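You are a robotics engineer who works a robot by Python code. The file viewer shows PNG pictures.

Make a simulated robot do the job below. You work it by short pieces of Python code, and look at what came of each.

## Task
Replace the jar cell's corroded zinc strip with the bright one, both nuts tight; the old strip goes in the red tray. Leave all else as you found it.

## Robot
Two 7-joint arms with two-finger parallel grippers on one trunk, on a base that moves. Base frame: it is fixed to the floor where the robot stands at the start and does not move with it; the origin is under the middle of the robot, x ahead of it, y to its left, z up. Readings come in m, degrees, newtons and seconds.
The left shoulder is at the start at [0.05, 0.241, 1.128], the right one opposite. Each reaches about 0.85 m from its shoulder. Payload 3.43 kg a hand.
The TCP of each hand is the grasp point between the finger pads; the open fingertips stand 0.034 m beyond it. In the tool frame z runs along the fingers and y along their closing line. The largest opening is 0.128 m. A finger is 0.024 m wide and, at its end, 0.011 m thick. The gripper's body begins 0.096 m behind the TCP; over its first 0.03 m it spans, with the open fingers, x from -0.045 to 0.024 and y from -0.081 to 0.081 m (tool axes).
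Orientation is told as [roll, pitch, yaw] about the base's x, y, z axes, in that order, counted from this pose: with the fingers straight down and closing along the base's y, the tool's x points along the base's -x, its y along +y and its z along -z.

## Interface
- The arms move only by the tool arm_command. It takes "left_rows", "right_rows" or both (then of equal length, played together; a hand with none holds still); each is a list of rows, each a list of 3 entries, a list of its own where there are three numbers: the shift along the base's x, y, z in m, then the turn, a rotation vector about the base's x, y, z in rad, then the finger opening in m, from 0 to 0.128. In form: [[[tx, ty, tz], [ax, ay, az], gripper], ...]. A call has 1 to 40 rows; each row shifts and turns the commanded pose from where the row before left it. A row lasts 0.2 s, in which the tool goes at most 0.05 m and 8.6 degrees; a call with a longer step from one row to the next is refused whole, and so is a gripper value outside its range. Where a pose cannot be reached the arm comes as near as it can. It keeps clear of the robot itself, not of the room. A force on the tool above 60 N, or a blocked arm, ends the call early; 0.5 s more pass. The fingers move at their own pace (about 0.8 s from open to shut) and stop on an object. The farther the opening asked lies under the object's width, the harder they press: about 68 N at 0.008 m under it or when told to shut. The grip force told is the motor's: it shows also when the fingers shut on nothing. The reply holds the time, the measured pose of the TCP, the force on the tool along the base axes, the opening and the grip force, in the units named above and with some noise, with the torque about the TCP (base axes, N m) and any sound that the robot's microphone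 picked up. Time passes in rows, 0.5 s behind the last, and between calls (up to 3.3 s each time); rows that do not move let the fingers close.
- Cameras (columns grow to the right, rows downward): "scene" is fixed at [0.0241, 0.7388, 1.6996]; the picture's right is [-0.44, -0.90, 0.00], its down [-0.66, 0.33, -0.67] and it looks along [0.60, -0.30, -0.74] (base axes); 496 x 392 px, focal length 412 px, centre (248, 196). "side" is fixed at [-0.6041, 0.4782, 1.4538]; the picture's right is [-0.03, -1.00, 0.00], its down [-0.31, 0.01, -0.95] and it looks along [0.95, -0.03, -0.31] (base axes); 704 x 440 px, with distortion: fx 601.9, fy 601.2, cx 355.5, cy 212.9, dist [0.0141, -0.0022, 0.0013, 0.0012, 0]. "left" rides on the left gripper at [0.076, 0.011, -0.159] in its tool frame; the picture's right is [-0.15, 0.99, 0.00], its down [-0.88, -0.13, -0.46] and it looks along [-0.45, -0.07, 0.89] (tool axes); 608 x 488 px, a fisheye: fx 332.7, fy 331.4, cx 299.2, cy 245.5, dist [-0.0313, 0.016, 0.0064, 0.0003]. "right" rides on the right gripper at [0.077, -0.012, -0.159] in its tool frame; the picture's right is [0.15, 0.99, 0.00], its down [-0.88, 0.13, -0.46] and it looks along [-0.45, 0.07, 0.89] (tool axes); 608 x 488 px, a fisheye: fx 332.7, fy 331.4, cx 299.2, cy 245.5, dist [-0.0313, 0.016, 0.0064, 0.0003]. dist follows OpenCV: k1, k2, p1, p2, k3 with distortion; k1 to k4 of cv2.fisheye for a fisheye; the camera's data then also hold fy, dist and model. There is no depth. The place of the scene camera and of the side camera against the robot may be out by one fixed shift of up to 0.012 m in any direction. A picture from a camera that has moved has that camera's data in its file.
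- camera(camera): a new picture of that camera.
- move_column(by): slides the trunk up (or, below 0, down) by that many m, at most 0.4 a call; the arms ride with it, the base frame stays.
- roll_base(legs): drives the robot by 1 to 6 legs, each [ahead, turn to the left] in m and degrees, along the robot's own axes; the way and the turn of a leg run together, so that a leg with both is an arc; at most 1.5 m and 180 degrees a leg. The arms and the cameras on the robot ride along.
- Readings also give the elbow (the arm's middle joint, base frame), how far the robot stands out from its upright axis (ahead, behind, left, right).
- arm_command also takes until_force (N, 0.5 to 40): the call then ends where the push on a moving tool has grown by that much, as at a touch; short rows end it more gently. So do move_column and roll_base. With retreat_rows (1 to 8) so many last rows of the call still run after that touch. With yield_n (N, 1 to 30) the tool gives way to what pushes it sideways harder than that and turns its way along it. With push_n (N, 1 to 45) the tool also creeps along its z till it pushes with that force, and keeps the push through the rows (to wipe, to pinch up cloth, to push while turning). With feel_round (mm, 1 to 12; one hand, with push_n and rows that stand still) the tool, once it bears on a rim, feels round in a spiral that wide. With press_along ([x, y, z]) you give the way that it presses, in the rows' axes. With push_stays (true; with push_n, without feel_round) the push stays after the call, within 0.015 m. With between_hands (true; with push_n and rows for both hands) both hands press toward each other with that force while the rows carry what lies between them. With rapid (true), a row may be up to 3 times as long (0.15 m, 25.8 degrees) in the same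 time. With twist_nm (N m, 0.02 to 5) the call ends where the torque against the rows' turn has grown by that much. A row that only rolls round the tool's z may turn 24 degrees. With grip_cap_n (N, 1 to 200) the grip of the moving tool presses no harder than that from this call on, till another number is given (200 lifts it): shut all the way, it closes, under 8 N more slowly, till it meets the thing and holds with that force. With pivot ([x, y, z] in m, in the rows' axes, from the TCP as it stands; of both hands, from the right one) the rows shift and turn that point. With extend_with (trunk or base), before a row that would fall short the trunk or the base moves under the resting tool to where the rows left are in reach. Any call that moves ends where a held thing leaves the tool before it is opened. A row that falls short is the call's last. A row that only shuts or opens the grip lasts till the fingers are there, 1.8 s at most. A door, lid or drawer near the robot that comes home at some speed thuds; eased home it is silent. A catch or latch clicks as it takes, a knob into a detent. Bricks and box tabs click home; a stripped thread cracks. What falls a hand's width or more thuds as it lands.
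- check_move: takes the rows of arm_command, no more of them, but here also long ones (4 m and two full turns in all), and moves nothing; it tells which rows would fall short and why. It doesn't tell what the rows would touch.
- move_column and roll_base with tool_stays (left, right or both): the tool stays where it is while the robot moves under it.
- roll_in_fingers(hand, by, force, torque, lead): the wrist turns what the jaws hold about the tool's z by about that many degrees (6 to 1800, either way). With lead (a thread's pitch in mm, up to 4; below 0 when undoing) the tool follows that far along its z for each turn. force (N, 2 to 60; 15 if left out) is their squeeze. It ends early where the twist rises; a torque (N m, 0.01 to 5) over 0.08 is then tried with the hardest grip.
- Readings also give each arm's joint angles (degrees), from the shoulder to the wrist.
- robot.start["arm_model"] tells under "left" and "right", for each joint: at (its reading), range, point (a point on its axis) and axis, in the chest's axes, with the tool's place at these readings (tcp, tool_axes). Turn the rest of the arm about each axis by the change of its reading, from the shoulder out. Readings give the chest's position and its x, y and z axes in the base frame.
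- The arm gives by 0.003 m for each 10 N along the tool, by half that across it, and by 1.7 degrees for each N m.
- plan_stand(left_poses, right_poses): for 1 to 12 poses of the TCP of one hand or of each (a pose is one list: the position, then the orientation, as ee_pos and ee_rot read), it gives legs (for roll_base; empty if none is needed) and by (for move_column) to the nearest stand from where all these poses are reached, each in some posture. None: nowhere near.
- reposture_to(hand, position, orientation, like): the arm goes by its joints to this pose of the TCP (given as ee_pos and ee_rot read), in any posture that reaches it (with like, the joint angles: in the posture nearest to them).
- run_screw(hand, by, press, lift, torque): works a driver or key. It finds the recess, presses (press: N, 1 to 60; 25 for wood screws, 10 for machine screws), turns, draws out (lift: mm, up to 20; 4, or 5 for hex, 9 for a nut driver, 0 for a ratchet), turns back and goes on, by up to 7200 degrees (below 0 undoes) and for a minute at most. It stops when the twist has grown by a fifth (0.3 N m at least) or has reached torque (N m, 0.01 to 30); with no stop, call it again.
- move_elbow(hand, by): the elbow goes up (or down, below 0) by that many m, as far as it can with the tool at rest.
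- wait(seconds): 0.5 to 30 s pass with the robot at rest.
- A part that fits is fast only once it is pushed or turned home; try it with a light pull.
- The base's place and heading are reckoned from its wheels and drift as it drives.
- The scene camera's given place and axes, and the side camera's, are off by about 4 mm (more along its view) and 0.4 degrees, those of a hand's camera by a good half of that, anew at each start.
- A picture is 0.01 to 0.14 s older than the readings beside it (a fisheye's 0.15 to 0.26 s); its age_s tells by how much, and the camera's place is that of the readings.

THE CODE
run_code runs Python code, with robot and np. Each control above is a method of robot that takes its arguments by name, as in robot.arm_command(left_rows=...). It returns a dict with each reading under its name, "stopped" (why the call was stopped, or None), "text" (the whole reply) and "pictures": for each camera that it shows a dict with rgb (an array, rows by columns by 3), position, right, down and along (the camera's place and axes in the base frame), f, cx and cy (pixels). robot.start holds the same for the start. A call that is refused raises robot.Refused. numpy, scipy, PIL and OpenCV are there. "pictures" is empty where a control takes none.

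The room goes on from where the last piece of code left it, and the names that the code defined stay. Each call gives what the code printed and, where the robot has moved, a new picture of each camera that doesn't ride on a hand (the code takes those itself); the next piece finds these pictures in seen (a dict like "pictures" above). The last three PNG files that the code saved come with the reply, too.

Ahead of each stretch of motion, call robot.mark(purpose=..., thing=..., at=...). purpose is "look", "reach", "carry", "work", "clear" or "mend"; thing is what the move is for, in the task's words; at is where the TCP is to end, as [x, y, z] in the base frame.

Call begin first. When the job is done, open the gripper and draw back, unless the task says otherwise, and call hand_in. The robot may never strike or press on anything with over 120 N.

Request:
begin()

```text
The code runs in /workdir/runs/start0.
clock: 0.0
left_ee_pos: [0.4145, 0.4412, 1.1683]
left_ee_rot: [0.0, -0.1, 0.1]
left_contact_force: [0.9, -0.5, 0.5]
left_torque: [-0.02, 0.0, 0.04]
left_grip_width: 0.1277
left_grip_force: 0.0
left_joint angles: [-16.6, 130.6, 29.2, 78.0, 127.2, -103.4, 9.1]
left_elbow: [0.1279, 0.4703, 1.3214]
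right_ee_pos: [0.4311, 0.0852, 1.178]
right_ee_rot: [-0.1, 0.1, -0.1]
right_contact_force: [0.2, 0.1, -0.2]
right_torque: [-0.01, 0.03, 0.01]
right_grip_width: 0.1282
right_grip_force: 0.0
right_joint angles: [128.8, -12.2, -94.3, 45.2, -53.5, 107.2, -118.2]
right_elbow: [0.2855, -0.1551, 1.3145]
trunk travel left (down, up): [-0.299, 0.102]
robot x, y, heading: [0.0021, -0.003, -0.1]
stands out: [0.478, 0.28, 0.54, 0.301]
chest position: [0.0004, 0.0006, 1.1279]
chest axes: [[1.0, 0.0, 0.0], [0.0, 1.0, 0.0], [0.0, 0.0, 1.0]]
at 0 s; pictures: scene, side
```

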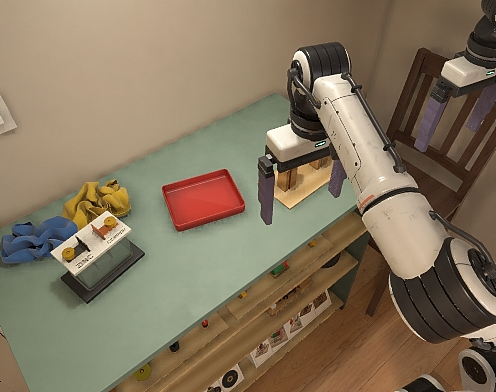

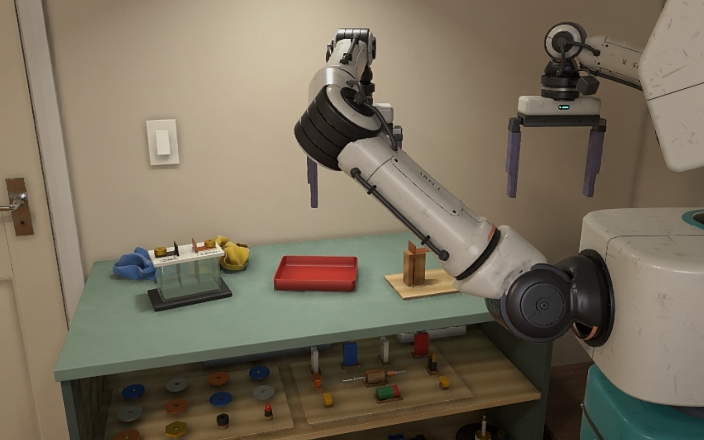

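```python
from PIL import Image
import cv2
print(robot.start.keys())
print(robot.start['arm_model'])
P=robot.start['pictures']
for k,v in P.items(): print(k,{a:b for a,b in v.items() if a!='rgb'})
def crop(im,box,s,name):
    I=Image.fromarray(im).crop(box); I=I.resize((int(I.width*s),int(I.height*s)),Image.BICUBIC); I.save(name)
crop(P['scene']['rgb'],(20,180,170,320),7,'a.png')
l=robot.camera(camera='left'); r=robot.camera(camera='right')
Image.fromarray(np.hstack([l['pictures']['left']['rgb'],r['pictures']['right']['rgb']])).save('b.png')
crop(P['side']['rgb'],(120,210,480,330),4,'c.png')
print({a:b for a,b in l['pictures']['left'].items() if a!='rgb'})
```

```text
dict_keys(['stopped', 'text', 'clock', 'left_ee_pos', 'left_ee_rot', 'left_contact_force', 'left_torque', 'left_grip_width', 'left_grip_force', 'left_joint angles', 'left_elbow', 'right_ee_pos', 'right_ee_rot', 'right_contact_force', 'right_torque', 'right_grip_width', 'right_grip_force', 'right_joint angles', 'right_elbow', 'trunk travel left (down, up)', 'robot x, y, heading', 'stands out', 'chest position', 'chest axes', 'pictures', 'arm_model'])
{'left': {'at': [-16.65, 130.59, 29.21, 78.03, 127.2, -103.39, 9.08], 'range': [[-66.0, 170.0], [-23.0, 147.0], [-147.0, 147.0], [2.0, 144.0], [-164.0, 164.0], [-115.0, 115.0], [-172.0, 172.0]], 'point': [[0.05, 0.1767, 0.0], [0.05, 0.2411, 0.0], [0.0673, 0.3118, 0.058], [0.1266, 0.4702, 0.1954], [0.2186, 0.4717, 0.2294], [0.4146, 0.4404, 0.2767], [0.4146, 0.4404, 0.2217]], 'axis': [[0.0, -1.0, 0.0], [0.9581, 0.0, -0.2865], [-0.1864, -0.7593, -0.6234], [0.2776, 0.568, -0.7748], [-0.9606, 0.1532, -0.2319], [-0.1575, -0.9875, 0.0], [-0.0002, 0.0001, 1.0]], 'slides': [False, False, False, False, False, False, False], 'tcp': [0.4146, 0.4404, 0.0407], 'tool_axes': [[-1.0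, -0.0004, -0.0002], [-0.0004, 1.0, -0.0001], [0.0002, -0.0001, -1.0]]}, 'right': {'at': [128.77, -12.24, -94.26, 45.23, -53.49, 107.15, -118.22], 'range': [[-66.0, 170.0], [-23.0, 147.0], [-147.0, 147.0], [2.0, 144.0], [-164.0, 164.0], [-115.0, 115.0], [-172.0, 172.0]], 'point': [[0.05, -0.1768, 0.0], [0.05, -0.2412, 0.0], [0.1209, -0.2214, 0.0569], [0.2838, -0.156, 0.1859], [0.3398, -0.0859, 0.2257], [0.4321, 0.0857, 0.2861], [0.4322, 0.0857, 0.2311]], 'axis': [[0.0, -1.0, 0.0], [0.6262, 0.0, -0.7797], [0.7619, 0.2119, 0.612], [-0.6368, 0.0726, 0.7676], [0.4527, 0.8411, 0.2959], [-0.8805, 0.474, -0.0002], [0.0007, 0.0008, -1.0]], 'slides': [False, False, False, False, False, False, False], 'tcp': [0.4323, 0.0859, 0.0501], 'tool_axes': [[-1.0, 0.0012, -0.0007], [0.0012, 1.0, 0.0008], [0.0007, 0.0008, -1.0]]}}
scene {'position': array([0.0241, 0.7388, 1.6996]), 'right': array([-0.4437, -0.8962,  0.    ]), 'down': array([-0.6643,  0.3289, -0.6712]), 'along': array([ 0.6015, -0.2978, -0.7413]), 'f': 412.5, 'cx': 248.0, 'cy': 196.0, 'age_s': 0.032}
right {'position': array([0.3553, 0.0745, 1.3361]), 'right': array([-0.1449,  0.9894,  0.002 ]), 'down': array([0.881 , 0.1281, 0.4555]), 'along': array([ 0.4504,  0.0678, -0.8903]), 'f': 332.7, 'cx': 299.2, 'cy': 245.5, 'fy': 331.4, 'dist': array([-0.0313,  0.016 ,  0.0064,  0.0003]), 'model': 'fisheye', 'age_s': 0.199}
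left {'position': array([0.3373, 0.4511, 1.3283]), 'right': array([1.463e-01, 9.893e-01, 5.000e-04]), 'down': array([ 0.8796, -0.1304,  0.4575]), 'along': array([ 0.4527, -0.0665, -0.8892]), 'f': 332.7, 'cx': 299.2, 'cy': 245.5, 'fy': 331.4, 'dist': array([-0.0313,  0.016 ,  0.0064,  0.0003]), 'model': 'fisheye', 'age_s': 0.174}
side {'position': array([-0.6041,  0.4782,  1.4538]), 'right': array([-0.0323, -0.9995,  0.    ]), 'down': array([-0.3051,  0.0099, -0.9523]), 'along': array([ 0.9518, -0.0308, -0.3053]), 'f': 601.9, 'cx': 355.5, 'cy': 212.9, 'fy': 601.2, 'dist': array([ 0.0141, -0.0022,  0.0013,  0.0012,  0.    ]), 'model': 'radial', 'age_s': 0.039}
{'position': array([0.3373, 0.4511, 1.3283]), 'right': array([1.463e-01, 9.893e-01, 5.000e-04]), 'down': array([ 0.8796, -0.1304,  0.4575]), 'along': array([ 0.4527, -0.0665, -0.8892]), 'f': 332.7, 'cx': 299.2, 'cy': 245.5, 'fy': 331.4, 'dist': array([-0.0313,  0.016 ,  0.0064,  0.0003]), 'model': 'fisheye', 'age_s': 0.174}
at 0 s; pictures: a.png, b.png, c.png
```

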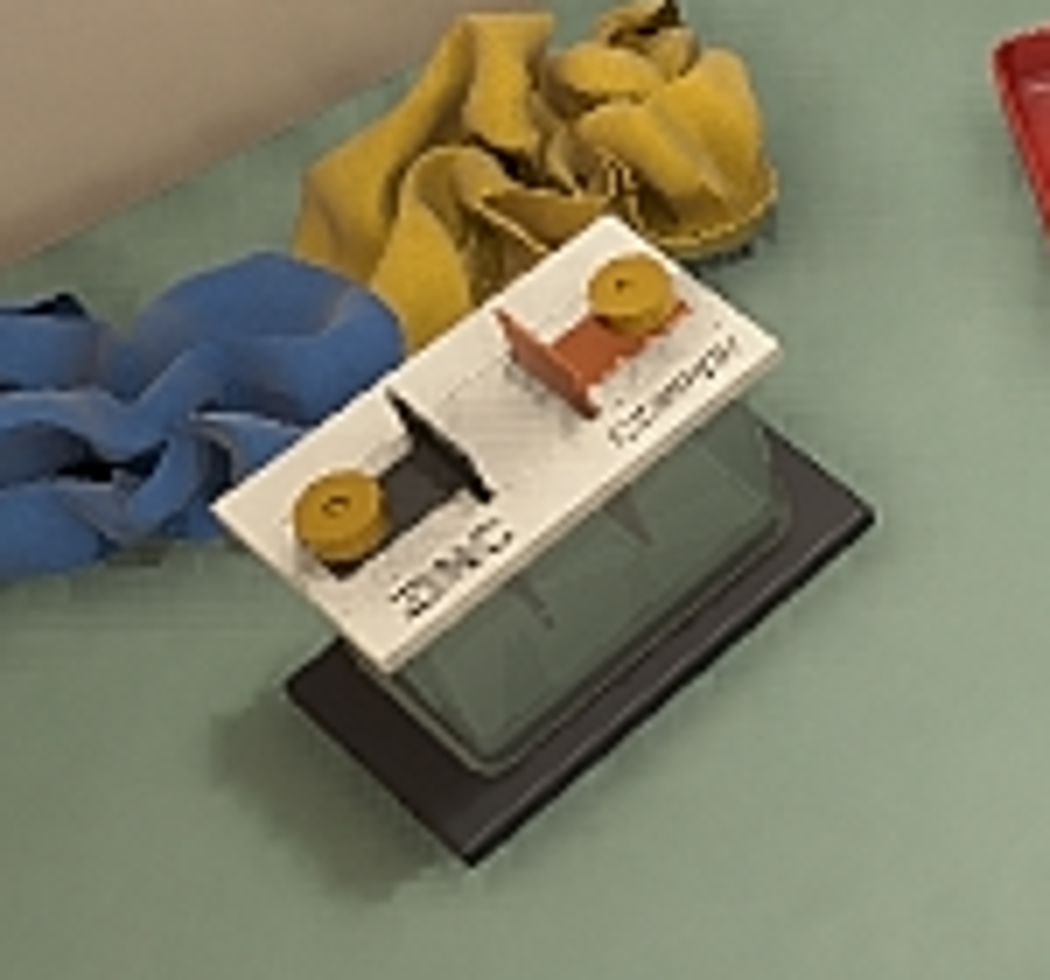

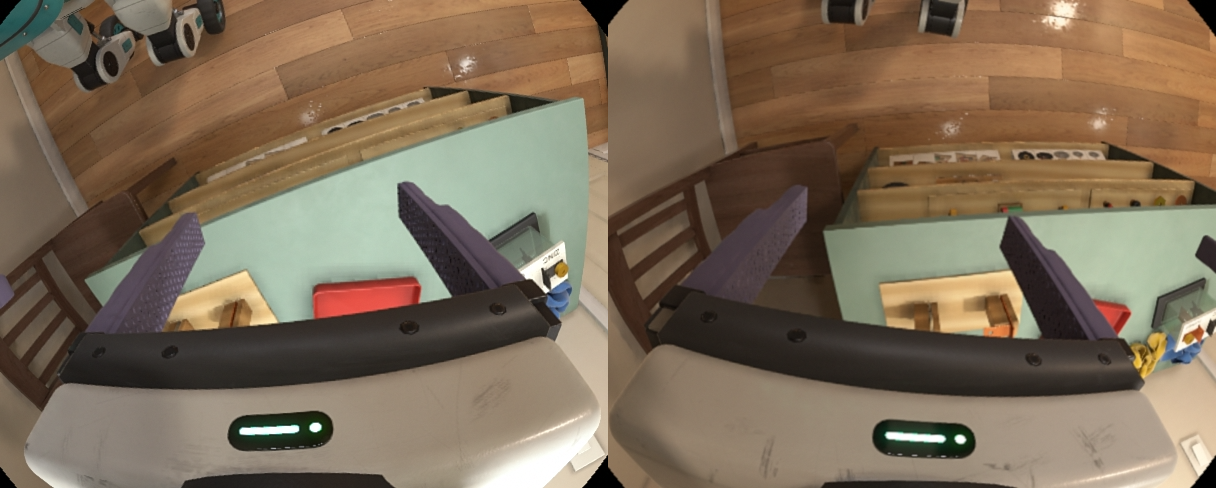

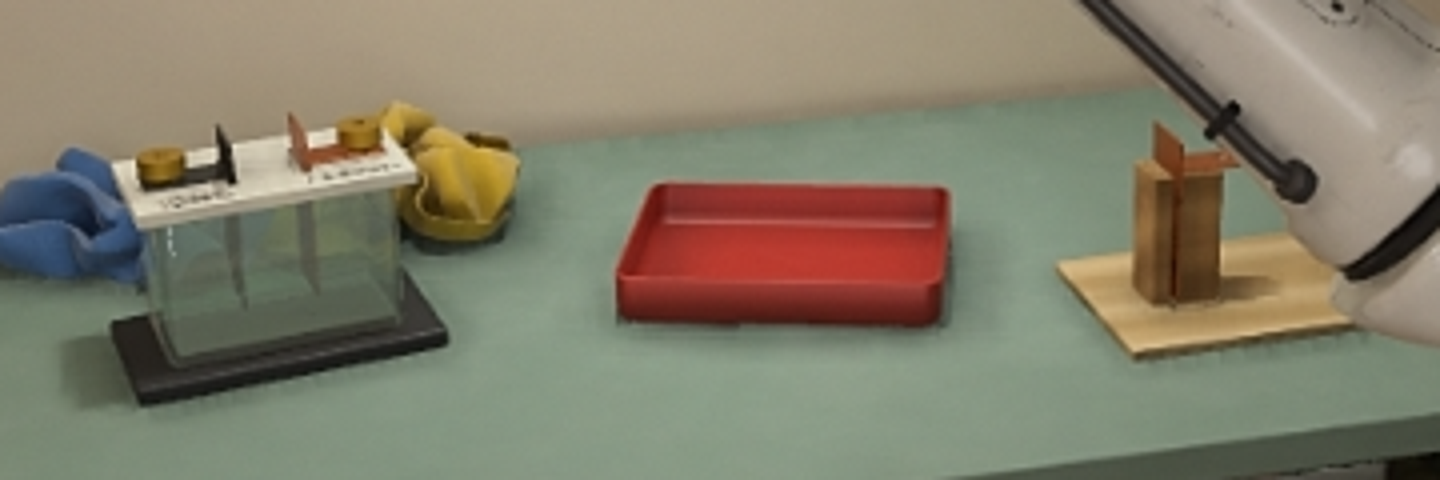

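```python
from scipy.spatial.transform import Rotation as Rot
def ray(c,u,v):
    K=np.array([[c['f'],0,c['cx']],[0,c.get('fy',c['f']),c['cy']],[0,0,1.]])
    p=np.array([[[u,v]]],float)
    m=c.get('model')
    if m=='fisheye': x,y=cv2.fisheye.undistortPoints(p,K,np.array(c['dist'],float))[0,0]
    elif m: x,y=cv2.undistortPoints(p,K,np.array(c['dist'],float))[0,0]
    else: x,y=(u-c['cx'])/c['f'],(v-c['cy'])/c['f']
    d=x*np.array(c['right'])+y*np.array(c['down'])+np.array(c['along'])
    return np.array(c['position']),d/np.linalg.norm(d)
def proj(c,X):
    X=np.atleast_2d(np.array(X,float))-np.array(c['position'])
    Y=np.stack([X@c['right'],X@c['down'],X@c['along']],1)
    K=np.array([[c['f'],0,c['cx']],[0,c.get('fy',c['f']),c['cy']],[0,0,1.]])
    m=c.get('model')
    if m=='fisheye': return cv2.fisheye.projectPoints(Y[None],np.zeros(3),np.zeros(3),K,np.array(c['dist'],float))[0][0]
    return cv2.projectPoints(Y,np.zeros(3),np.zeros(3),K,np.array(c['dist'],float) if m else None)[0][:,0]
def tri(*obs):
    A=np.zeros((3,3));b=np.zeros(3);R=[]
    for c,u,v in obs:
        o,d=ray(c,u,v);M=np.eye(3)-np.outer(d,d);A+=M;b+=M@o;R.append((o,M))
    X=np.linalg.solve(A,b)
    return X.round(4),[round(float(np.linalg.norm(M@(X-o))),4) for o,M in R]
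def onz(c,u,v,z):
    o,d=ray(c,u,v);return (o+d*(z-o[2])/d[2]).round(4)
S,D=P['scene'],P['side']
sa=lambda x,y:(S,20+x/7-.5,180+y/7-.5)
sc=lambda x,y:(D,120+x/4-.5,210+y/4-.5)
for n,a,c in [('nutZ',(336,503),(161,153)),('nutC',(625,286),(359,122)),('lid FL',(385,660),(136,217)),('lid FR',(781,344),(417,170)),('lid BL',(212,508),(113,162)),('base FL',(471,858),(141,394)),('base FR',(876,511),(447,333)),('ztab back',(389,390),(219,124)),('ctab back',(498,310),(290,112))]:
    print(n,tri(sa(*a),sc(*c)))
print('tray',tri((S,177,226),sc(620,274)),tri((S,244,206),sc(942,280)),tri((S,163,186),sc(655,184)),tri((S,226,169),sc(949,189)))
print('board',tri((S,290,208),sc(1135,353)))
L0=l['pictures']['left'];R0=r['pictures']['right']
crop(R0['rgb'],(260,250,440,350),7,'a.png')
crop(S['rgb'],(255,140,355,220),10,'b.png')
crop(L0['rgb'],(480,200,590,320),8,'c.png')
```

```text
nutZ (array([0.6316, 0.8607, 0.9832]), [0.0028, 0.0028])
nutC (array([0.6755, 0.7632, 0.9837]), [0.0025, 0.0025])
lid FL (array([0.5827, 0.8612, 0.9662]), [0.0035, 0.0035])
lid FR (array([0.6446, 0.7256, 0.9669]), [0.0034, 0.0034])
lid BL (array([0.6605, 0.8971, 0.967 ]), [0.0023, 0.0023])
base FL (array([0.5722, 0.866 , 0.8686]), [0.0028, 0.0028])
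base FR (array([0.6415, 0.7143, 0.8697]), [0.0038, 0.0038])
ztab back (array([0.6632, 0.8375, 0.9879]), [0.0025, 0.0025])
ctab back (array([0.6783, 0.8013, 0.9893]), [0.0029, 0.0029])
tray (array([0.6646, 0.6195, 0.8939]), [0.0028, 0.0028]) (array([0.6534, 0.4387, 0.8912]), [0.0001, 0.0001]) (array([0.8105, 0.6092, 0.8919]), [0.0056, 0.0056]) (array([0.798 , 0.427 , 0.8903]), [0.0032, 0.0032])
board (array([0.6083, 0.3292, 0.8685]), [0.0045, 0.0045])
at 0 s; pictures: a.png, b.png, c.png
```

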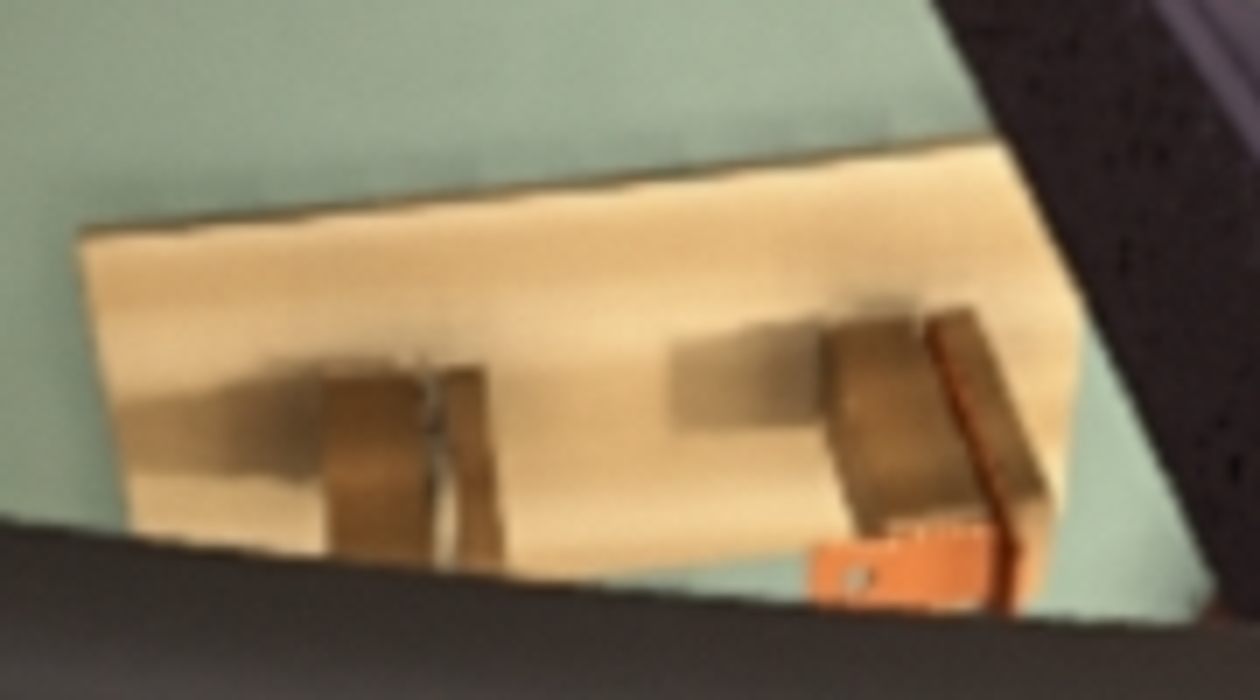

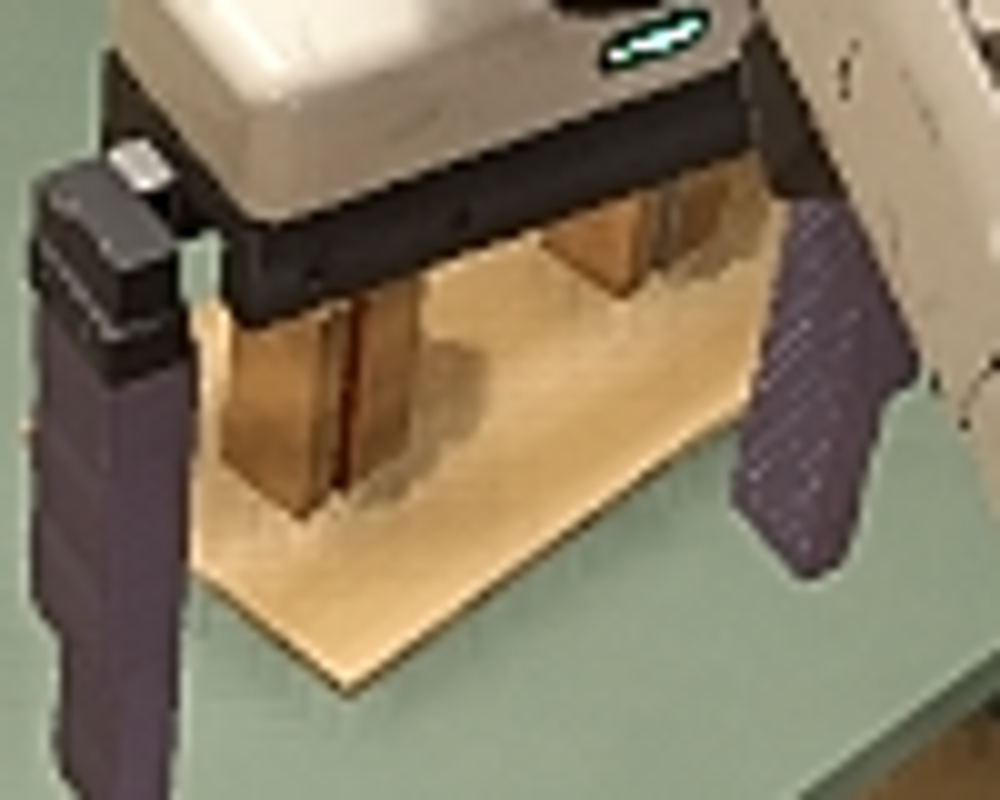

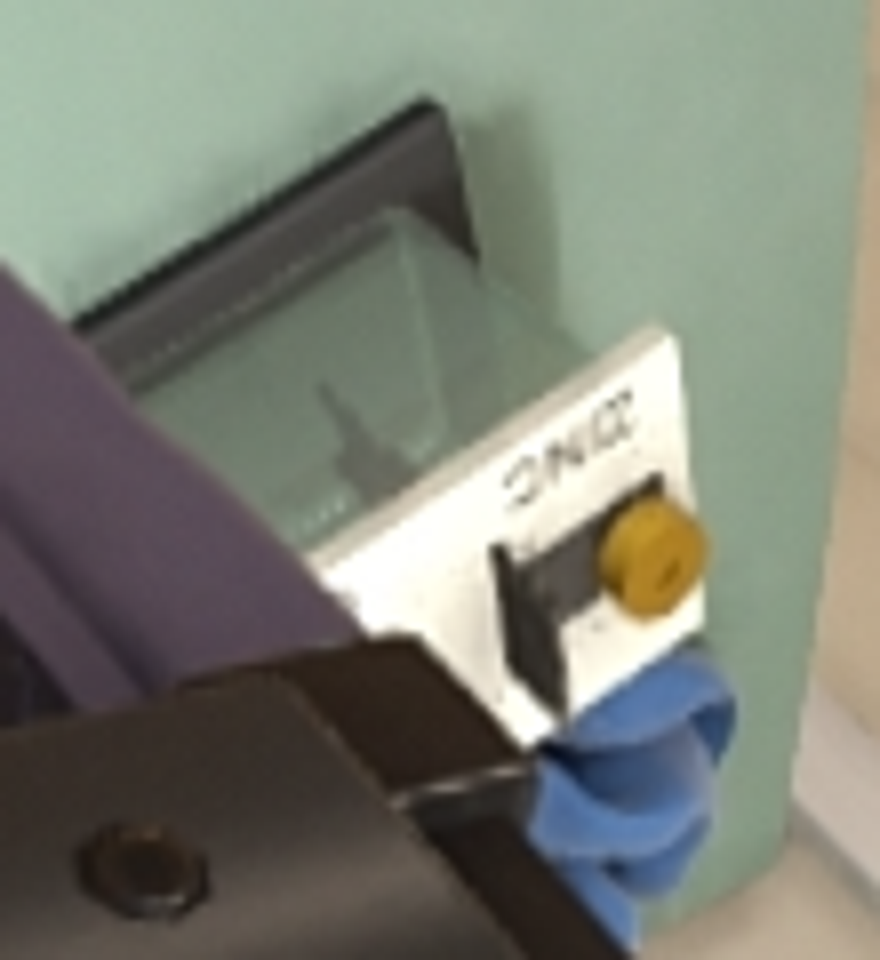

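```python
zt=0.858
print('edge scene',onz(S,105,388,zt),onz(S,250,283,zt),onz(S,355,207,zt))
print('edge side',onz(D,55,371,zt),onz(D,480,313,zt),onz(D,95,262,zt))
print('edge left',onz(L0,583,99,zt),onz(L0,300,183,zt),onz(L0,88,276,zt))
print('edge right',onz(R0,216,231,zt),onz(R0,560,207,zt))
print('wall',onz(S,275,93,zt),onz(S,10,223,zt))
ra=lambda x,y:(R0,260+x/7-.5,250+y/7-.5)
sb=lambda x,y:(S,255+x/10-.5,140+y/10-.5)
lc=lambda x,y:(L0,480+x/8-.5,200+y/8-.5)
print('board FL',tri(ra(1000,140),sb(348,690)),onz(*ra(1000,140),.868),onz(*ra(80,235),.868))
print('Cu post',tri(ra(972,312),sb(303,518)),'Zn post',tri(ra(485,367),sb(625,298)))
print('Cu hole',tri(ra(860,577),sc(1220,158)))
print('nut',tri(lc(672,570),sa(336,503)),tri(lc(672,570),sc(161,153)))
print('lidFL',tri(lc(672,335),sa(385,660)),tri(lc(672,335),sc(136,217)))
for lp,rp in [([[0.632,0.861,1.01,0,0,24]],[[0.645,0.83,1.01,0,0,24],[0.645,0.83,1.12,0,0,24],[0.72,0.53,0.95,0,0,0],[0.69,0.2,1.0,0,0,15]]),
              ([[0.632,0.861,1.01,0,0,24]],[[0.645,0.83,1.01,0,0,24],[0.645,0.83,1.12,0,0,24],[0.72,0.53,0.95,0,0,0]]),
              ([[0.632,0.861,1.01,0,0,24],[0.645,0.83,1.12,0,0,24],[0.72,0.53,0.95,0,0,0]],[[0.69,0.2,1.0,0,0,15]]),
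              ([[0.632,0.861,1.01,0,0,24],[0.645,0.83,1.12,0,0,24],[0.72,0.53,0.95,0,0,0],[0.69,0.2,1.0,0,0,15]],None)]:
    try:
        kw=dict(left_poses=lp)
        if rp: kw['right_poses']=rp
        print(robot.plan_stand(**kw)['text'])
    except Exception as e: print(e)
```

```text
edge scene [0.3804 0.8714 0.858 ] [0.4619 0.5169 0.858 ] [0.5437 0.1607 0.858 ]
edge side [0.3503 0.9826 0.858 ] [0.5457 0.1756 0.858 ] [0.8608 1.1041 0.858 ]
edge left [0.3576 0.9637 0.858 ] [0.4745 0.4322 0.858 ] [ 0.5829 -0.0089  0.858 ]
edge right [ 0.5904 -0.0259  0.858 ] [0.4396 0.6039 0.858 ]
wall [1.1072 0.0954 0.858 ] [0.8966 0.9969 0.858 ]
board FL (array([0.6342, 0.3087, 0.8316]), [0.0015, 0.0015]) [0.6125 0.2912 0.868 ] [0.6699 0.0732 0.868 ]
Cu post (array([0.6709, 0.3038, 0.8619]), [0.0028, 0.0028]) Zn post (array([0.7015, 0.1792, 0.8652]), [0.0034, 0.0034])
Cu hole (array([0.7006, 0.2697, 0.9396]), [0.0073, 0.0073])
nut (array([0.639 , 0.8599, 0.9687]), [0.0048, 0.0048]) (array([0.6325, 0.8595, 0.9759]), [0.0076, 0.0076])
lidFL (array([0.591 , 0.8599, 0.9505]), [0.0041, 0.0041]) (array([0.5865, 0.8612, 0.9573]), [0.0081, 0.0081])
legs: [[0.0, 76.0], [0.6185, 0.0], [0.0, -46.0]]
by: 0.1
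legs: [[0.0, 76.0], [0.6185, 0.0], [0.0, -46.0]]
by: 0.1
legs: [[0.0, 53.1], [0.375, 0.0], [0.0, -53.1]]
by: 0.1
legs: [[0.0, 63.4], [0.3354, 0.0], [0.0, -93.4]]
by: 0.1
at 0 s; pictures: scene, side
```

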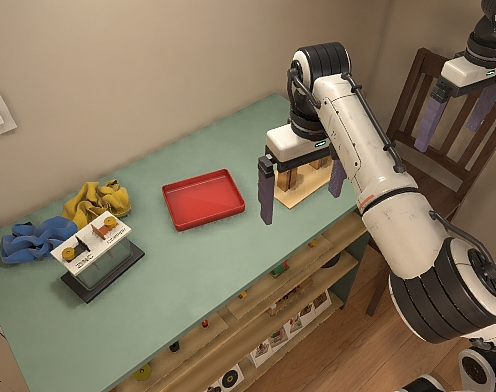

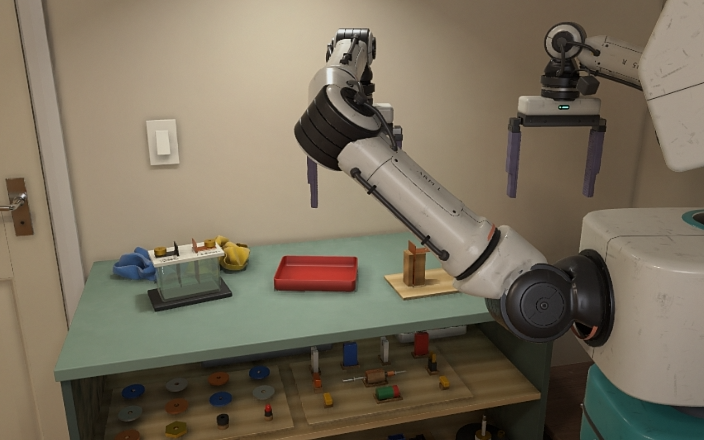

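```python
def topview(c,z,x0,x1,y0,y1,res):
    xs=np.arange(x1,x0,-res);ys=np.arange(y1,y0,-res)
    X,Y=np.meshgrid(xs,ys,indexing='ij')
    pts=np.stack([X.ravel(),Y.ravel(),np.full(X.size,z)],1)
    uv=proj(c,pts).astype(np.float32)
    uv[((pts-c['position'])@c['along'])<0.01]=-10
    uv=uv.reshape(X.shape+(2,))
    return cv2.remap(c['rgb'],uv[...,0],uv[...,1],cv2.INTER_CUBIC)
def grid(im,x0,x1,y0,y1,res,step):
    im=im.copy()
    for x in np.arange(np.ceil(x0/step)*step,x1,step):
        v=int(round((x1-x)/res));cv2.line(im,(0,v),(im.shape[1],v),(0,255,255),1);cv2.putText(im,'%.2f'%x,(2,v-2),0,.4,(255,255,0),1)
    for y in np.arange(np.ceil(y0/step)*step,y1,step):
        u=int(round((y1-y)/res));cv2.line(im,(u,0),(u,im.shape[0]),(0,255,255),1);cv2.putText(im,'%.2f'%y,(u+2,12),0,.4,(255,255,0),1)
    return im
B=(-0.5,0.9,-0.6,2.0,0.002)
Image.fromarray(grid(topview(L0,0.06,*B),*B,0.2)).save('a.png')
B=(-0.1,0.6,-0.5,0.5,0.001)
Image.fromarray(grid(topview(R0,0.07,*B),*B,0.1)).save('b.png')
AM=robot.start['arm_model']
for h in AM:
    p=np.array(AM[h]['point']);print(h,np.linalg.norm(p[3]-p[1]),np.linalg.norm(p[5]-p[3]))
```

```text
left 0.3107016736356597 0.3007353155184805
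right 0.31061276535261717 0.3007520905995501
at 0 s; pictures: a.png, b.png
```

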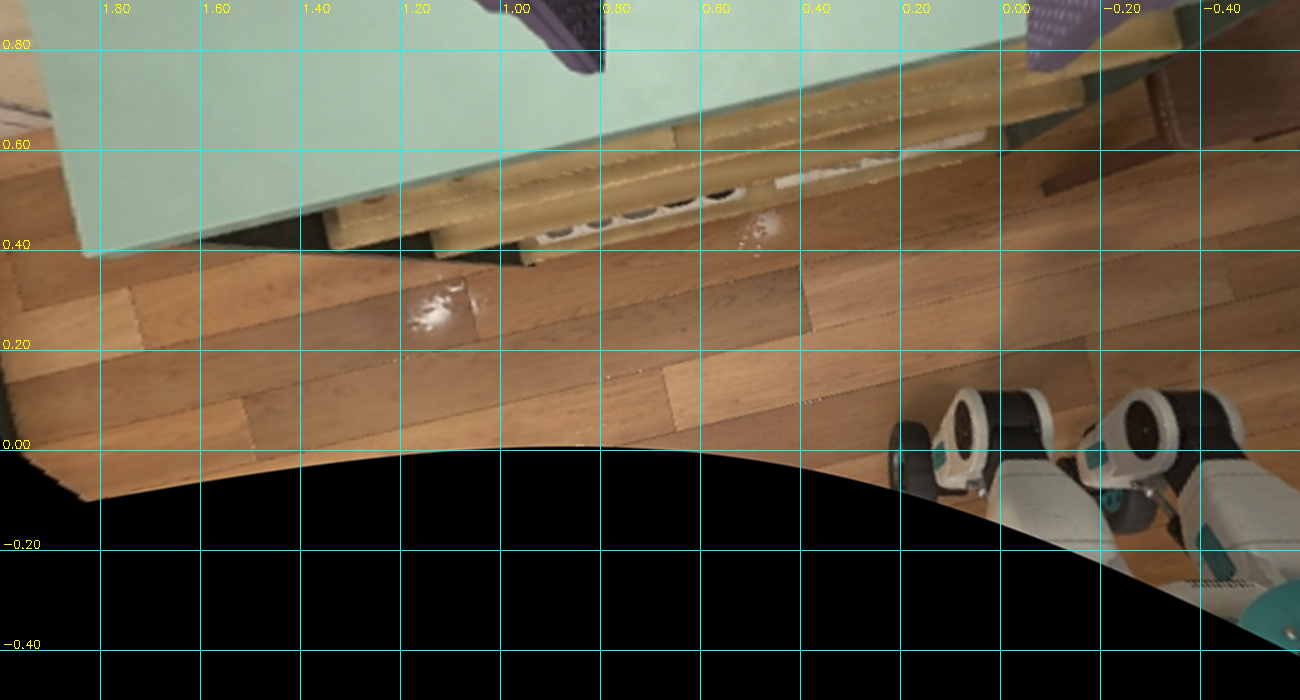

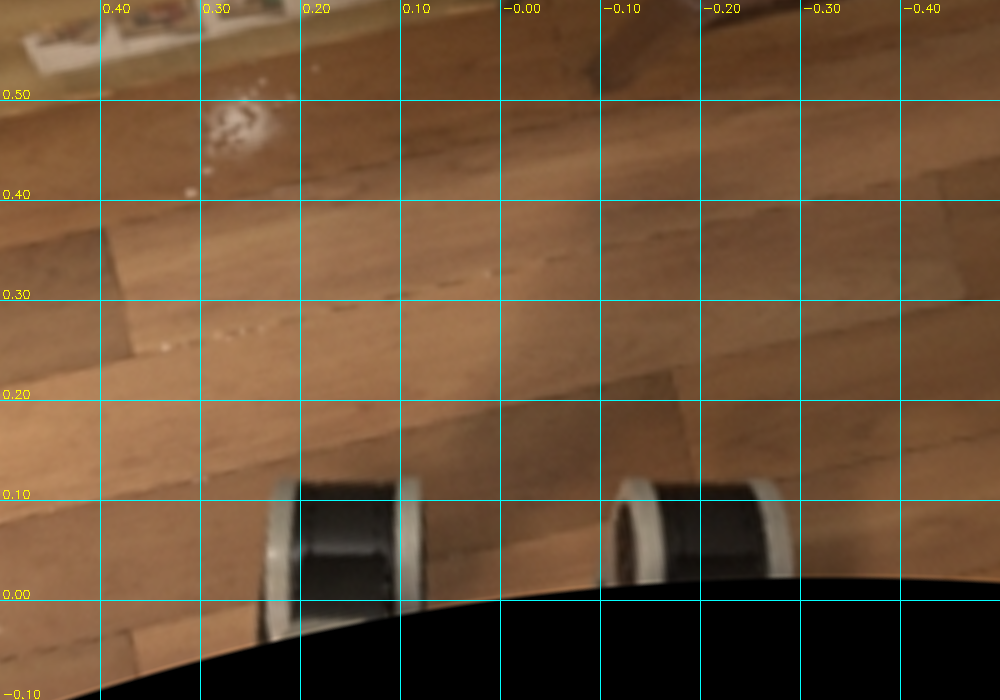

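```python
from scipy.optimize import least_squares
def sim(legs,x=0.0021,y=-0.003,h=-0.1):
    h=np.radians(h)
    for d,a in legs:
        a=np.radians(a)
        for i in range(100):
            h+=a/200;x+=d/100*np.cos(h);y+=d/100*np.sin(h);h+=a/200
    return np.array([x,y,np.degrees(h)])
mk=lambda p:[[0.08,p[0]],[p[1],0],[0.10,p[2]]]
s=least_squares(lambda p:(sim(mk(p))-[0.135,0.635,21])*[1,1,.01],[85,.5,-64])
legs=[[round(float(a),4),round(float(b),2)] for a,b in mk(s.x)];print(legs)
robot.mark(purpose='reach',thing='jar cell',at=[0.36,1.19,1.27])
o=robot.move_column(by=0.095);print(o['stopped'])
o=robot.roll_base(legs=legs);print(o['text'])
def cam(n): return robot.camera(camera=n)['pictures'][n]
L1=cam('left');R1=cam('right')
Image.fromarray(np.hstack([L1['rgb'],R1['rgb']])).save('a.png')
```

```text
[[0.08, 87.31], [0.5121, 0.0], [0.1, -66.21]]
None
clock: 11.4
left_ee_pos: [0.3786, 1.1909, 1.2638]
left_ee_rot: [0.1, 0.0, 21.7]
left_contact_force: [-1.3, 0.4, 0.4]
left_torque: [0.0, -0.03, 0.0]
left_grip_width: 0.1277
left_grip_force: 0.1
left_joint angles: [-16.7, 130.6, 29.1, 78.0, 127.2, -103.4, 9.0]
left_elbow: [0.1003, 1.1118, 1.4189]
right_ee_pos: [0.526, 0.8693, 1.2727]
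right_ee_rot: [0.0, -0.2, 21.6]
right_contact_force: [0.0, 0.4, -0.1]
right_torque: [0.02, -0.01, 0.0]
right_grip_width: 0.1282
right_grip_force: 0.1
right_joint angles: [128.6, -12.3, -94.0, 45.1, -53.8, 107.3, -118.1]
right_elbow: [0.4771, 0.5879, 1.4082]
trunk travel left (down, up): [-0.394, 0.007]
robot x, y, heading: [0.1572, 0.6317, 21.5]
stands out: [0.478, 0.28, 0.54, 0.301]
chest position: [0.1548, 0.6283, 1.2234]
chest axes: [[0.9294, 0.3692, 0.0003], [-0.3692, 0.9294, -0.0002], [-0.0004, 0.0001, 1.0]]
at 11 s; pictures: scene, side, a.png
```

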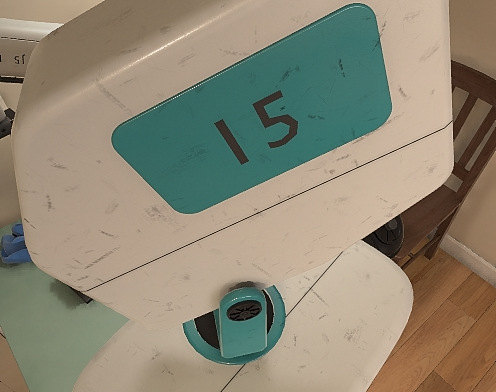

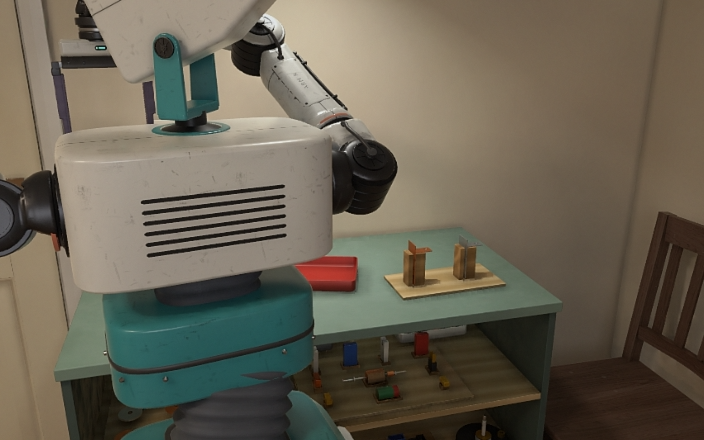

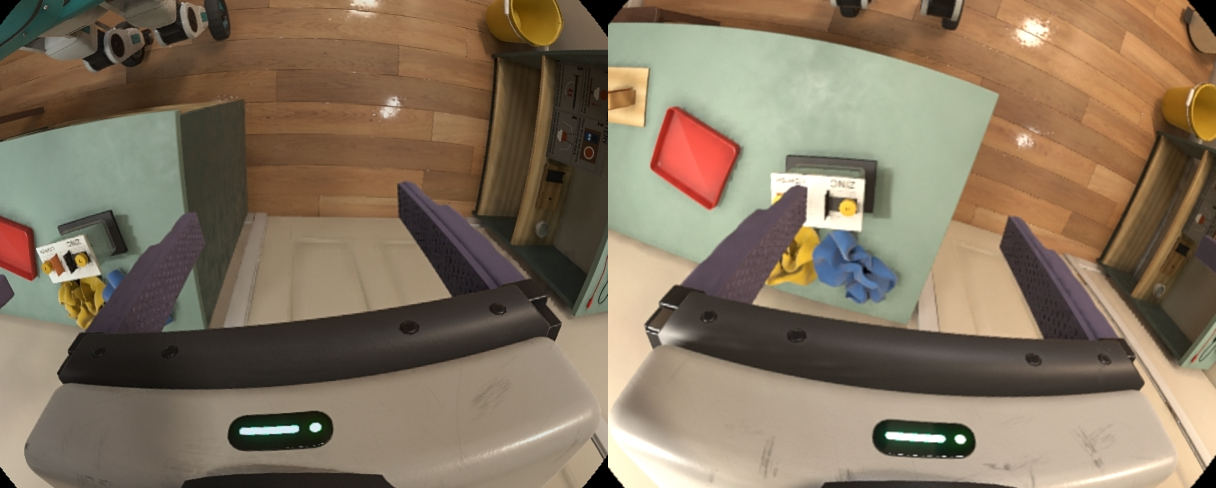

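```python
D1=seen['side']
crop(L1['rgb'],(25,205,135,295),10,'a.png')
crop(R1['rgb'],(155,145,280,240),9,'b.png')
crop(D1['rgb'],(375,225,515,310),9,'c.png')
for c in (L1,R1): print({a:b for a,b in c.items() if a!='rgb'})
```

```text
{'position': array([0.3028, 1.1728, 1.4232]), 'right': array([-0.2296,  0.9733, -0.0018]), 'down': array([0.8657, 0.205 , 0.4566]), 'along': array([ 0.4448,  0.1033, -0.8897]), 'f': 332.7, 'cx': 299.2, 'cy': 245.5, 'fy': 331.4, 'dist': array([-0.0313,  0.016 ,  0.0064,  0.0003]), 'model': 'fisheye', 'age_s': 0.186}
{'position': array([0.4571, 0.8293, 1.4312]), 'right': array([-0.5008,  0.8656,  0.0018]), 'down': array([0.7706, 0.445 , 0.4561]), 'along': array([ 0.3941,  0.2299, -0.8898]), 'f': 332.7, 'cx': 299.2, 'cy': 245.5, 'fy': 331.4, 'dist': array([-0.0313,  0.016 ,  0.0064,  0.0003]), 'model': 'fisheye', 'age_s': 0.211}
at 11 s; pictures: a.png, b.png, c.png
```

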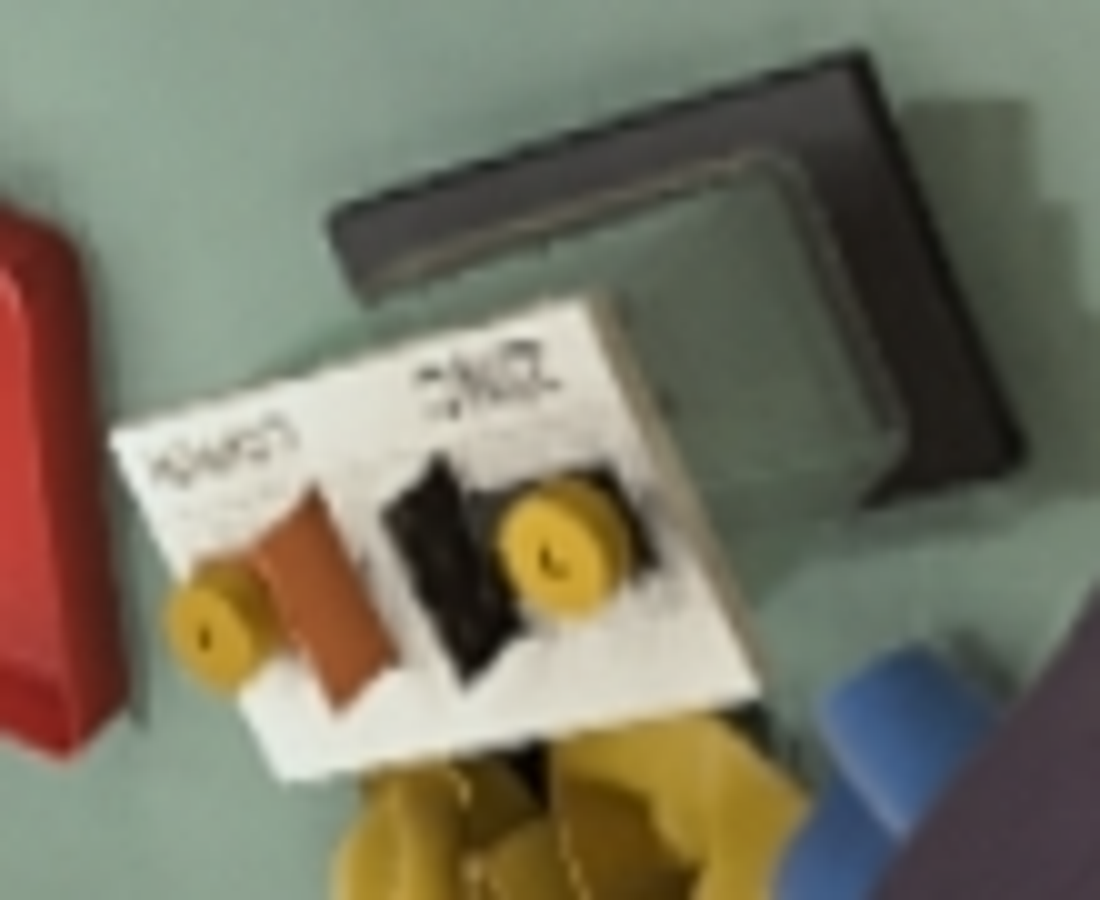

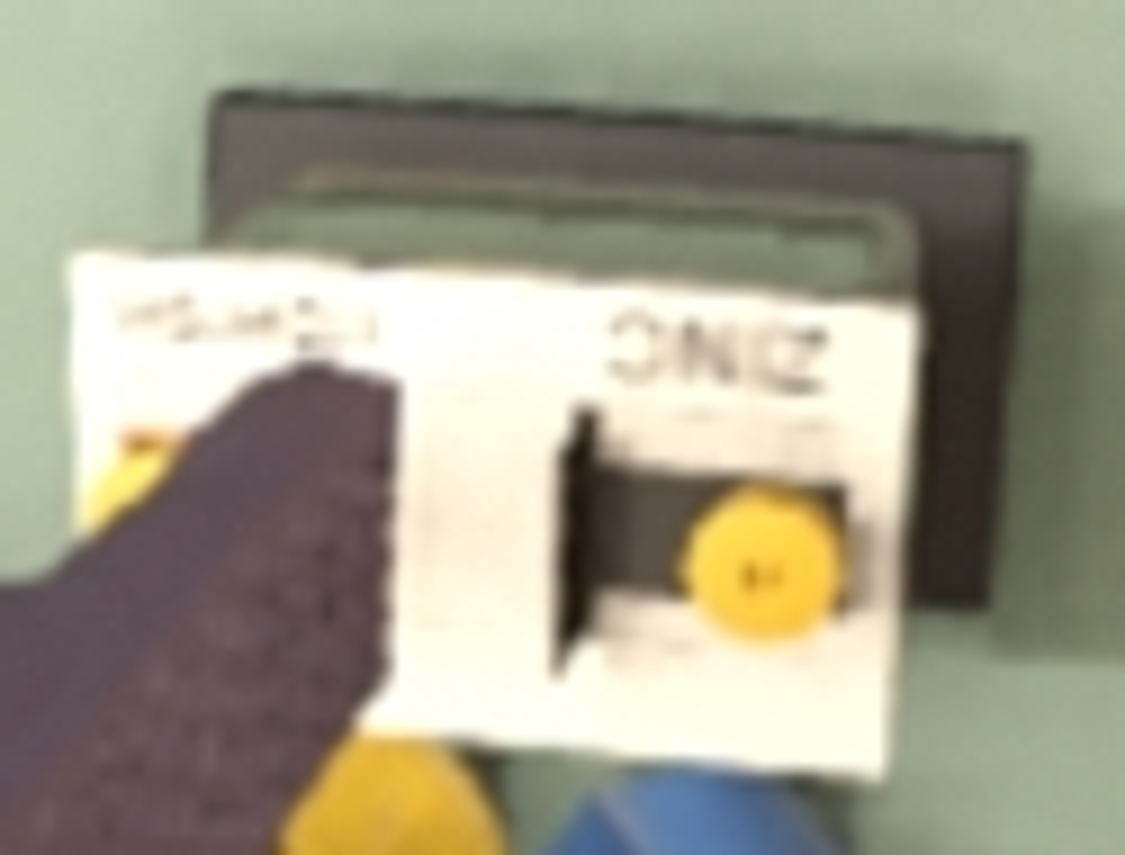

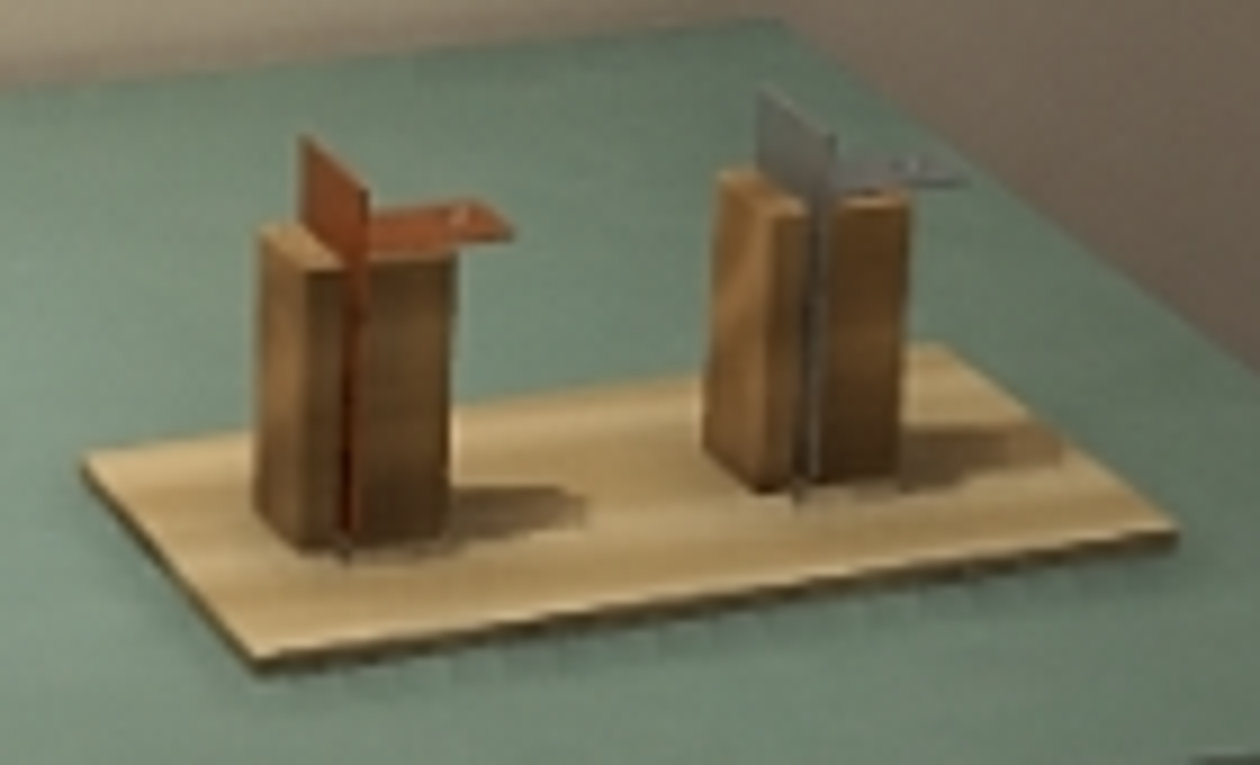

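```python
def px(c,x0,y0,s): return lambda x,y:(c,x0+x/s-.5,y0+y/s-.5)
la=px(L1,25,205,10);rb=px(R1,155,145,9)
for n,a,b in [('nutZ',(553,556),(763,574)),('lidFL',(585,300),(920,310)),('lidFR',(112,436),(70,260)),('lidBL',(758,695),(885,778)),('tab top back',(464,688),(556,678)),('tab top front',(383,512),(562,450)),('tab bot front',(442,453),(586,405)),('baseFL',(855,62),(1022,152)),('baseFR',(330,222),(215,102))]:
    print(n,tri(la(*a),rb(*b)))
R_0=np.diag([-1.,1,-1])
def Rm(rpy): return Rot.from_euler('xyz',rpy,degrees=True).as_matrix()@R_0
def fk(h,q,st):
    m=AM[h];R=np.eye(3);t=np.zeros(3);pts=[]
    for i in range(7):
        p=np.array(m['point'][i]);a=np.array(m['axis'][i]);a=a/np.linalg.norm(a)
        pts.append(R@p+t)
        Ri=Rot.from_rotvec(a*np.radians(q[i]-m['at'][i])).as_matrix()
        t=R@(p-Ri@p)+t;R=R@Ri
    C=np.array(st['chest axes']).T;c=np.array(st['chest position'])
    return C@(R@np.array(m['tcp'])+t)+c, C@R@np.array(m['tool_axes']).T, np.array(pts)@C.T+c
ST=o
for h in ('left','right'):
    p,R,pts=fk(h,ST[h+'_joint angles'],ST);print(p,ST[h+'_ee_pos'],pts[1],pts[3],Rot.from_matrix(R@R_0).as_euler('xyz',degrees=True))
def ik(h,pos,rpy,q0,st=None):
    st=st or ST;Rt=Rm(rpy);rg=np.array(AM[h]['range'])
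    def f(q):
        p,R,_=fk(h,q,st)
        return np.r_[(p-pos)*1000,Rot.from_matrix(R@Rt.T).as_rotvec()*200,(q-q0)*0.01]
    s=least_squares(f,np.clip(q0,rg[:,0]+.1,rg[:,1]-.1),bounds=(rg[:,0],rg[:,1]))
    return s.x,np.linalg.norm(s.fun[:6])
def chain(h,poses,q=None,n=6):
    q=np.array(ST[h+'_joint angles'],float) if q is None else q
    a=np.r_[ST[h+'_ee_pos'],ST[h+'_ee_rot']]
    for b in poses:
        b=np.array(b,float)
        for t in np.linspace(0,1,n+1)[1:]:
            c=a+(b-a)*t;q,e=ik(h,c[:3],c[3:],q)
        print(h,b,q.round(0),round(e,1),fk(h,q,ST)[2][3].round(2));a=b
chain('left',[[0.635,0.86,1.08,0,0,24],[0.635,0.86,1.0,0,0,24],[0.635,0.86,1.0,0,0,-66]])
chain('right',[[0.64,0.6,1.15,0,0,24],[0.65,0.83,1.0,0,0,24],[0.65,0.83,1.11,0,0,24],[0.72,0.53,1.0,0,0,24],[0.72,0.17,1.0,0,0,15]])
```

```text
nutZ (array([0.647 , 0.839 , 0.9804]), [0.0004, 0.0004])
lidFL (array([0.6   , 0.8415, 0.9648]), [0.0, 0.0])
lidFR (array([0.6603, 0.707 , 0.966 ]), [0.0001, 0.0001])
lidBL (array([0.6773, 0.8746, 0.9653]), [0.0, 0.0])
tab top back (array([0.6781, 0.8165, 0.9871]), [0.0001, 0.0001])
tab top front (array([0.6426, 0.8011, 0.986 ]), [0.0007, 0.0007])
tab bot front (array([0.6427, 0.7998, 0.963 ]), [0.0006, 0.0006])
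baseFL (array([0.5922, 0.8464, 0.8663]), [0.0, 0.0])
baseFR (array([0.657 , 0.698 , 0.8715]), [0.0003, 0.0003])
[0.37722482 1.19110142 1.26348144] [0.3786, 1.1909, 1.2638] [0.11225588 0.87083834 1.22336678] [0.09897052 1.1121216  1.41868561] [5.01674572e-03 9.67062730e-02 2.16971015e+01]
[0.52505792 0.86788038 1.27339893] [0.526, 0.8693, 1.2727] [0.29032104 0.42258872 1.22346324] [0.47636052 0.5885638  1.4087358 ] [ 4.35051288e-03 -3.18176434e-02  2.14901238e+01]
left [ 0.635  0.86   1.08   0.     0.    24.   ] [-66. 147.  74.  97. 108. -68.  63.] 81.6 [0.29 1.1  1.33]
left [ 0.635  0.86   1.     0.     0.    24.   ] [-66. 147.  62. 101. 106. -55.  64.] 91.1 [0.29 1.11 1.32]
left [  0.635   0.86    1.      0.      0.    -66.   ] [-66. 147.  62. 101. 106. -55. -26.] 91.1 [0.29 1.11 1.32]
right [ 0.64  0.6   1.15  0.    0.   24.  ] [ 122.   43. -102.  100.  -66.   96. -127.] 0.0 [0.55 0.31 1.35]
right [ 0.65  0.83  1.    0.    0.   24.  ] [ 101.    2. -106.   62.  -73.   81. -125.] 0.0 [0.57 0.54 1.28]
right [ 0.65  0.83  1.11  0.    0.   24.  ] [ 110.    1. -101.   56.  -68.   92. -129.] 0.0 [0.56 0.54 1.33]
right [ 0.72  0.53  1.    0.    0.   24.  ] [ 107.   52. -111.   95.  -80.   82. -143.] 0.0 [0.56 0.28 1.28]
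right [ 0.72  0.17  1.    0.    0.   15.  ] [  24.   96.  -28.   87.  -90.   86. -172.] 32.3 [0.41 0.14 1.25]
at 11 s; pictures: none, as the robot has not moved
```

```python
def pose(h,st=None):
    st=st or ST;return np.array(st[h+'_ee_pos'],float),Rm(st[h+'_ee_rot'])
def rows_to(p0,R0_,p1,R1_,g,n=None,vmax=0.04,wmax=7.5,ease=True,g0=None,rv=None):
    d=np.array(p1,float)-p0
    if rv is None: rv=Rot.from_matrix(R1_@R0_.T).as_rotvec()
    def prof(n):
        w=np.ones(n)
        if ease and n>=4: w[0]=w[-1]=.45
        if ease and n>=8: w[1]=w[-2]=.8
        return w/w.sum()
    if n is None:
        n=1
        while prof(n).max()*np.linalg.norm(d)>vmax or prof(n).max()*np.degrees(np.linalg.norm(rv))>wmax: n+=1
    w=prof(n)
    return [[(d*k).tolist(),(rv*k).tolist(),float(g)] for k in w]
YC=23.8
rl=rows_to(*pose('left'),[0.635,0.834,1.09],Rm([0,0,YC]),0.05,n=14)
rr=rows_to(*pose('right'),[0.66,0.52,1.16],Rm([0,0,YC]),0.05,n=14)
print(robot.check_move(left_rows=rl,right_rows=rr)['text'])
rng=np.random.default_rng(0)
for i in range(14):
    rg=np.array(AM['left']['range']);q0=rg[:,0]+rng.random(7)*(rg[:,1]-rg[:,0])
    q,e=ik('left',np.array([0.647,0.839,1.003]),[0,0,YC],q0)
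    if e<1: print(q.round(0),fk('left',q,ST)[2][3].round(2))
```

```text
left hand would fall short: row 9, 10, 11, 12, 13, 14 (row 9: joint 1, 2 at its end (1 is at the shoulder); short by 0.004 m and 0.0 degrees; no clear posture reaches the last pose from here; it does with the base 0.2 m ahead and 0.0 to the left; it does with the tool turned by [-27.0, -12.0, 0.0] degrees about the base axes; with extend_with the robot looks for a place from which the rows are in reach)
[ 117.   -4. -137.   65.  140.  -65.   48.] [0.39 0.94 1.35]
[  85.    6.  -78.   65. -100.   98. -120.] [0.39 1.   1.2 ]
[  97.    6.  -99.   65.  -80.   86. -120.] [0.39 1.   1.26]
[  69.   -2.  -48.   65.   49. -115.   52.] [0.39 0.95 1.12]
[  69.   -2.  -48.   65.   49. -115.   52.] [0.39 0.95 1.12]
[  72.    0.  -54.   65.   56. -112.   54.] [0.39 0.97 1.14]
[  77.    3.  -63.   65.   66. -107.   57.] [0.4  0.98 1.16]
at 11 s; pictures: scene, side
```

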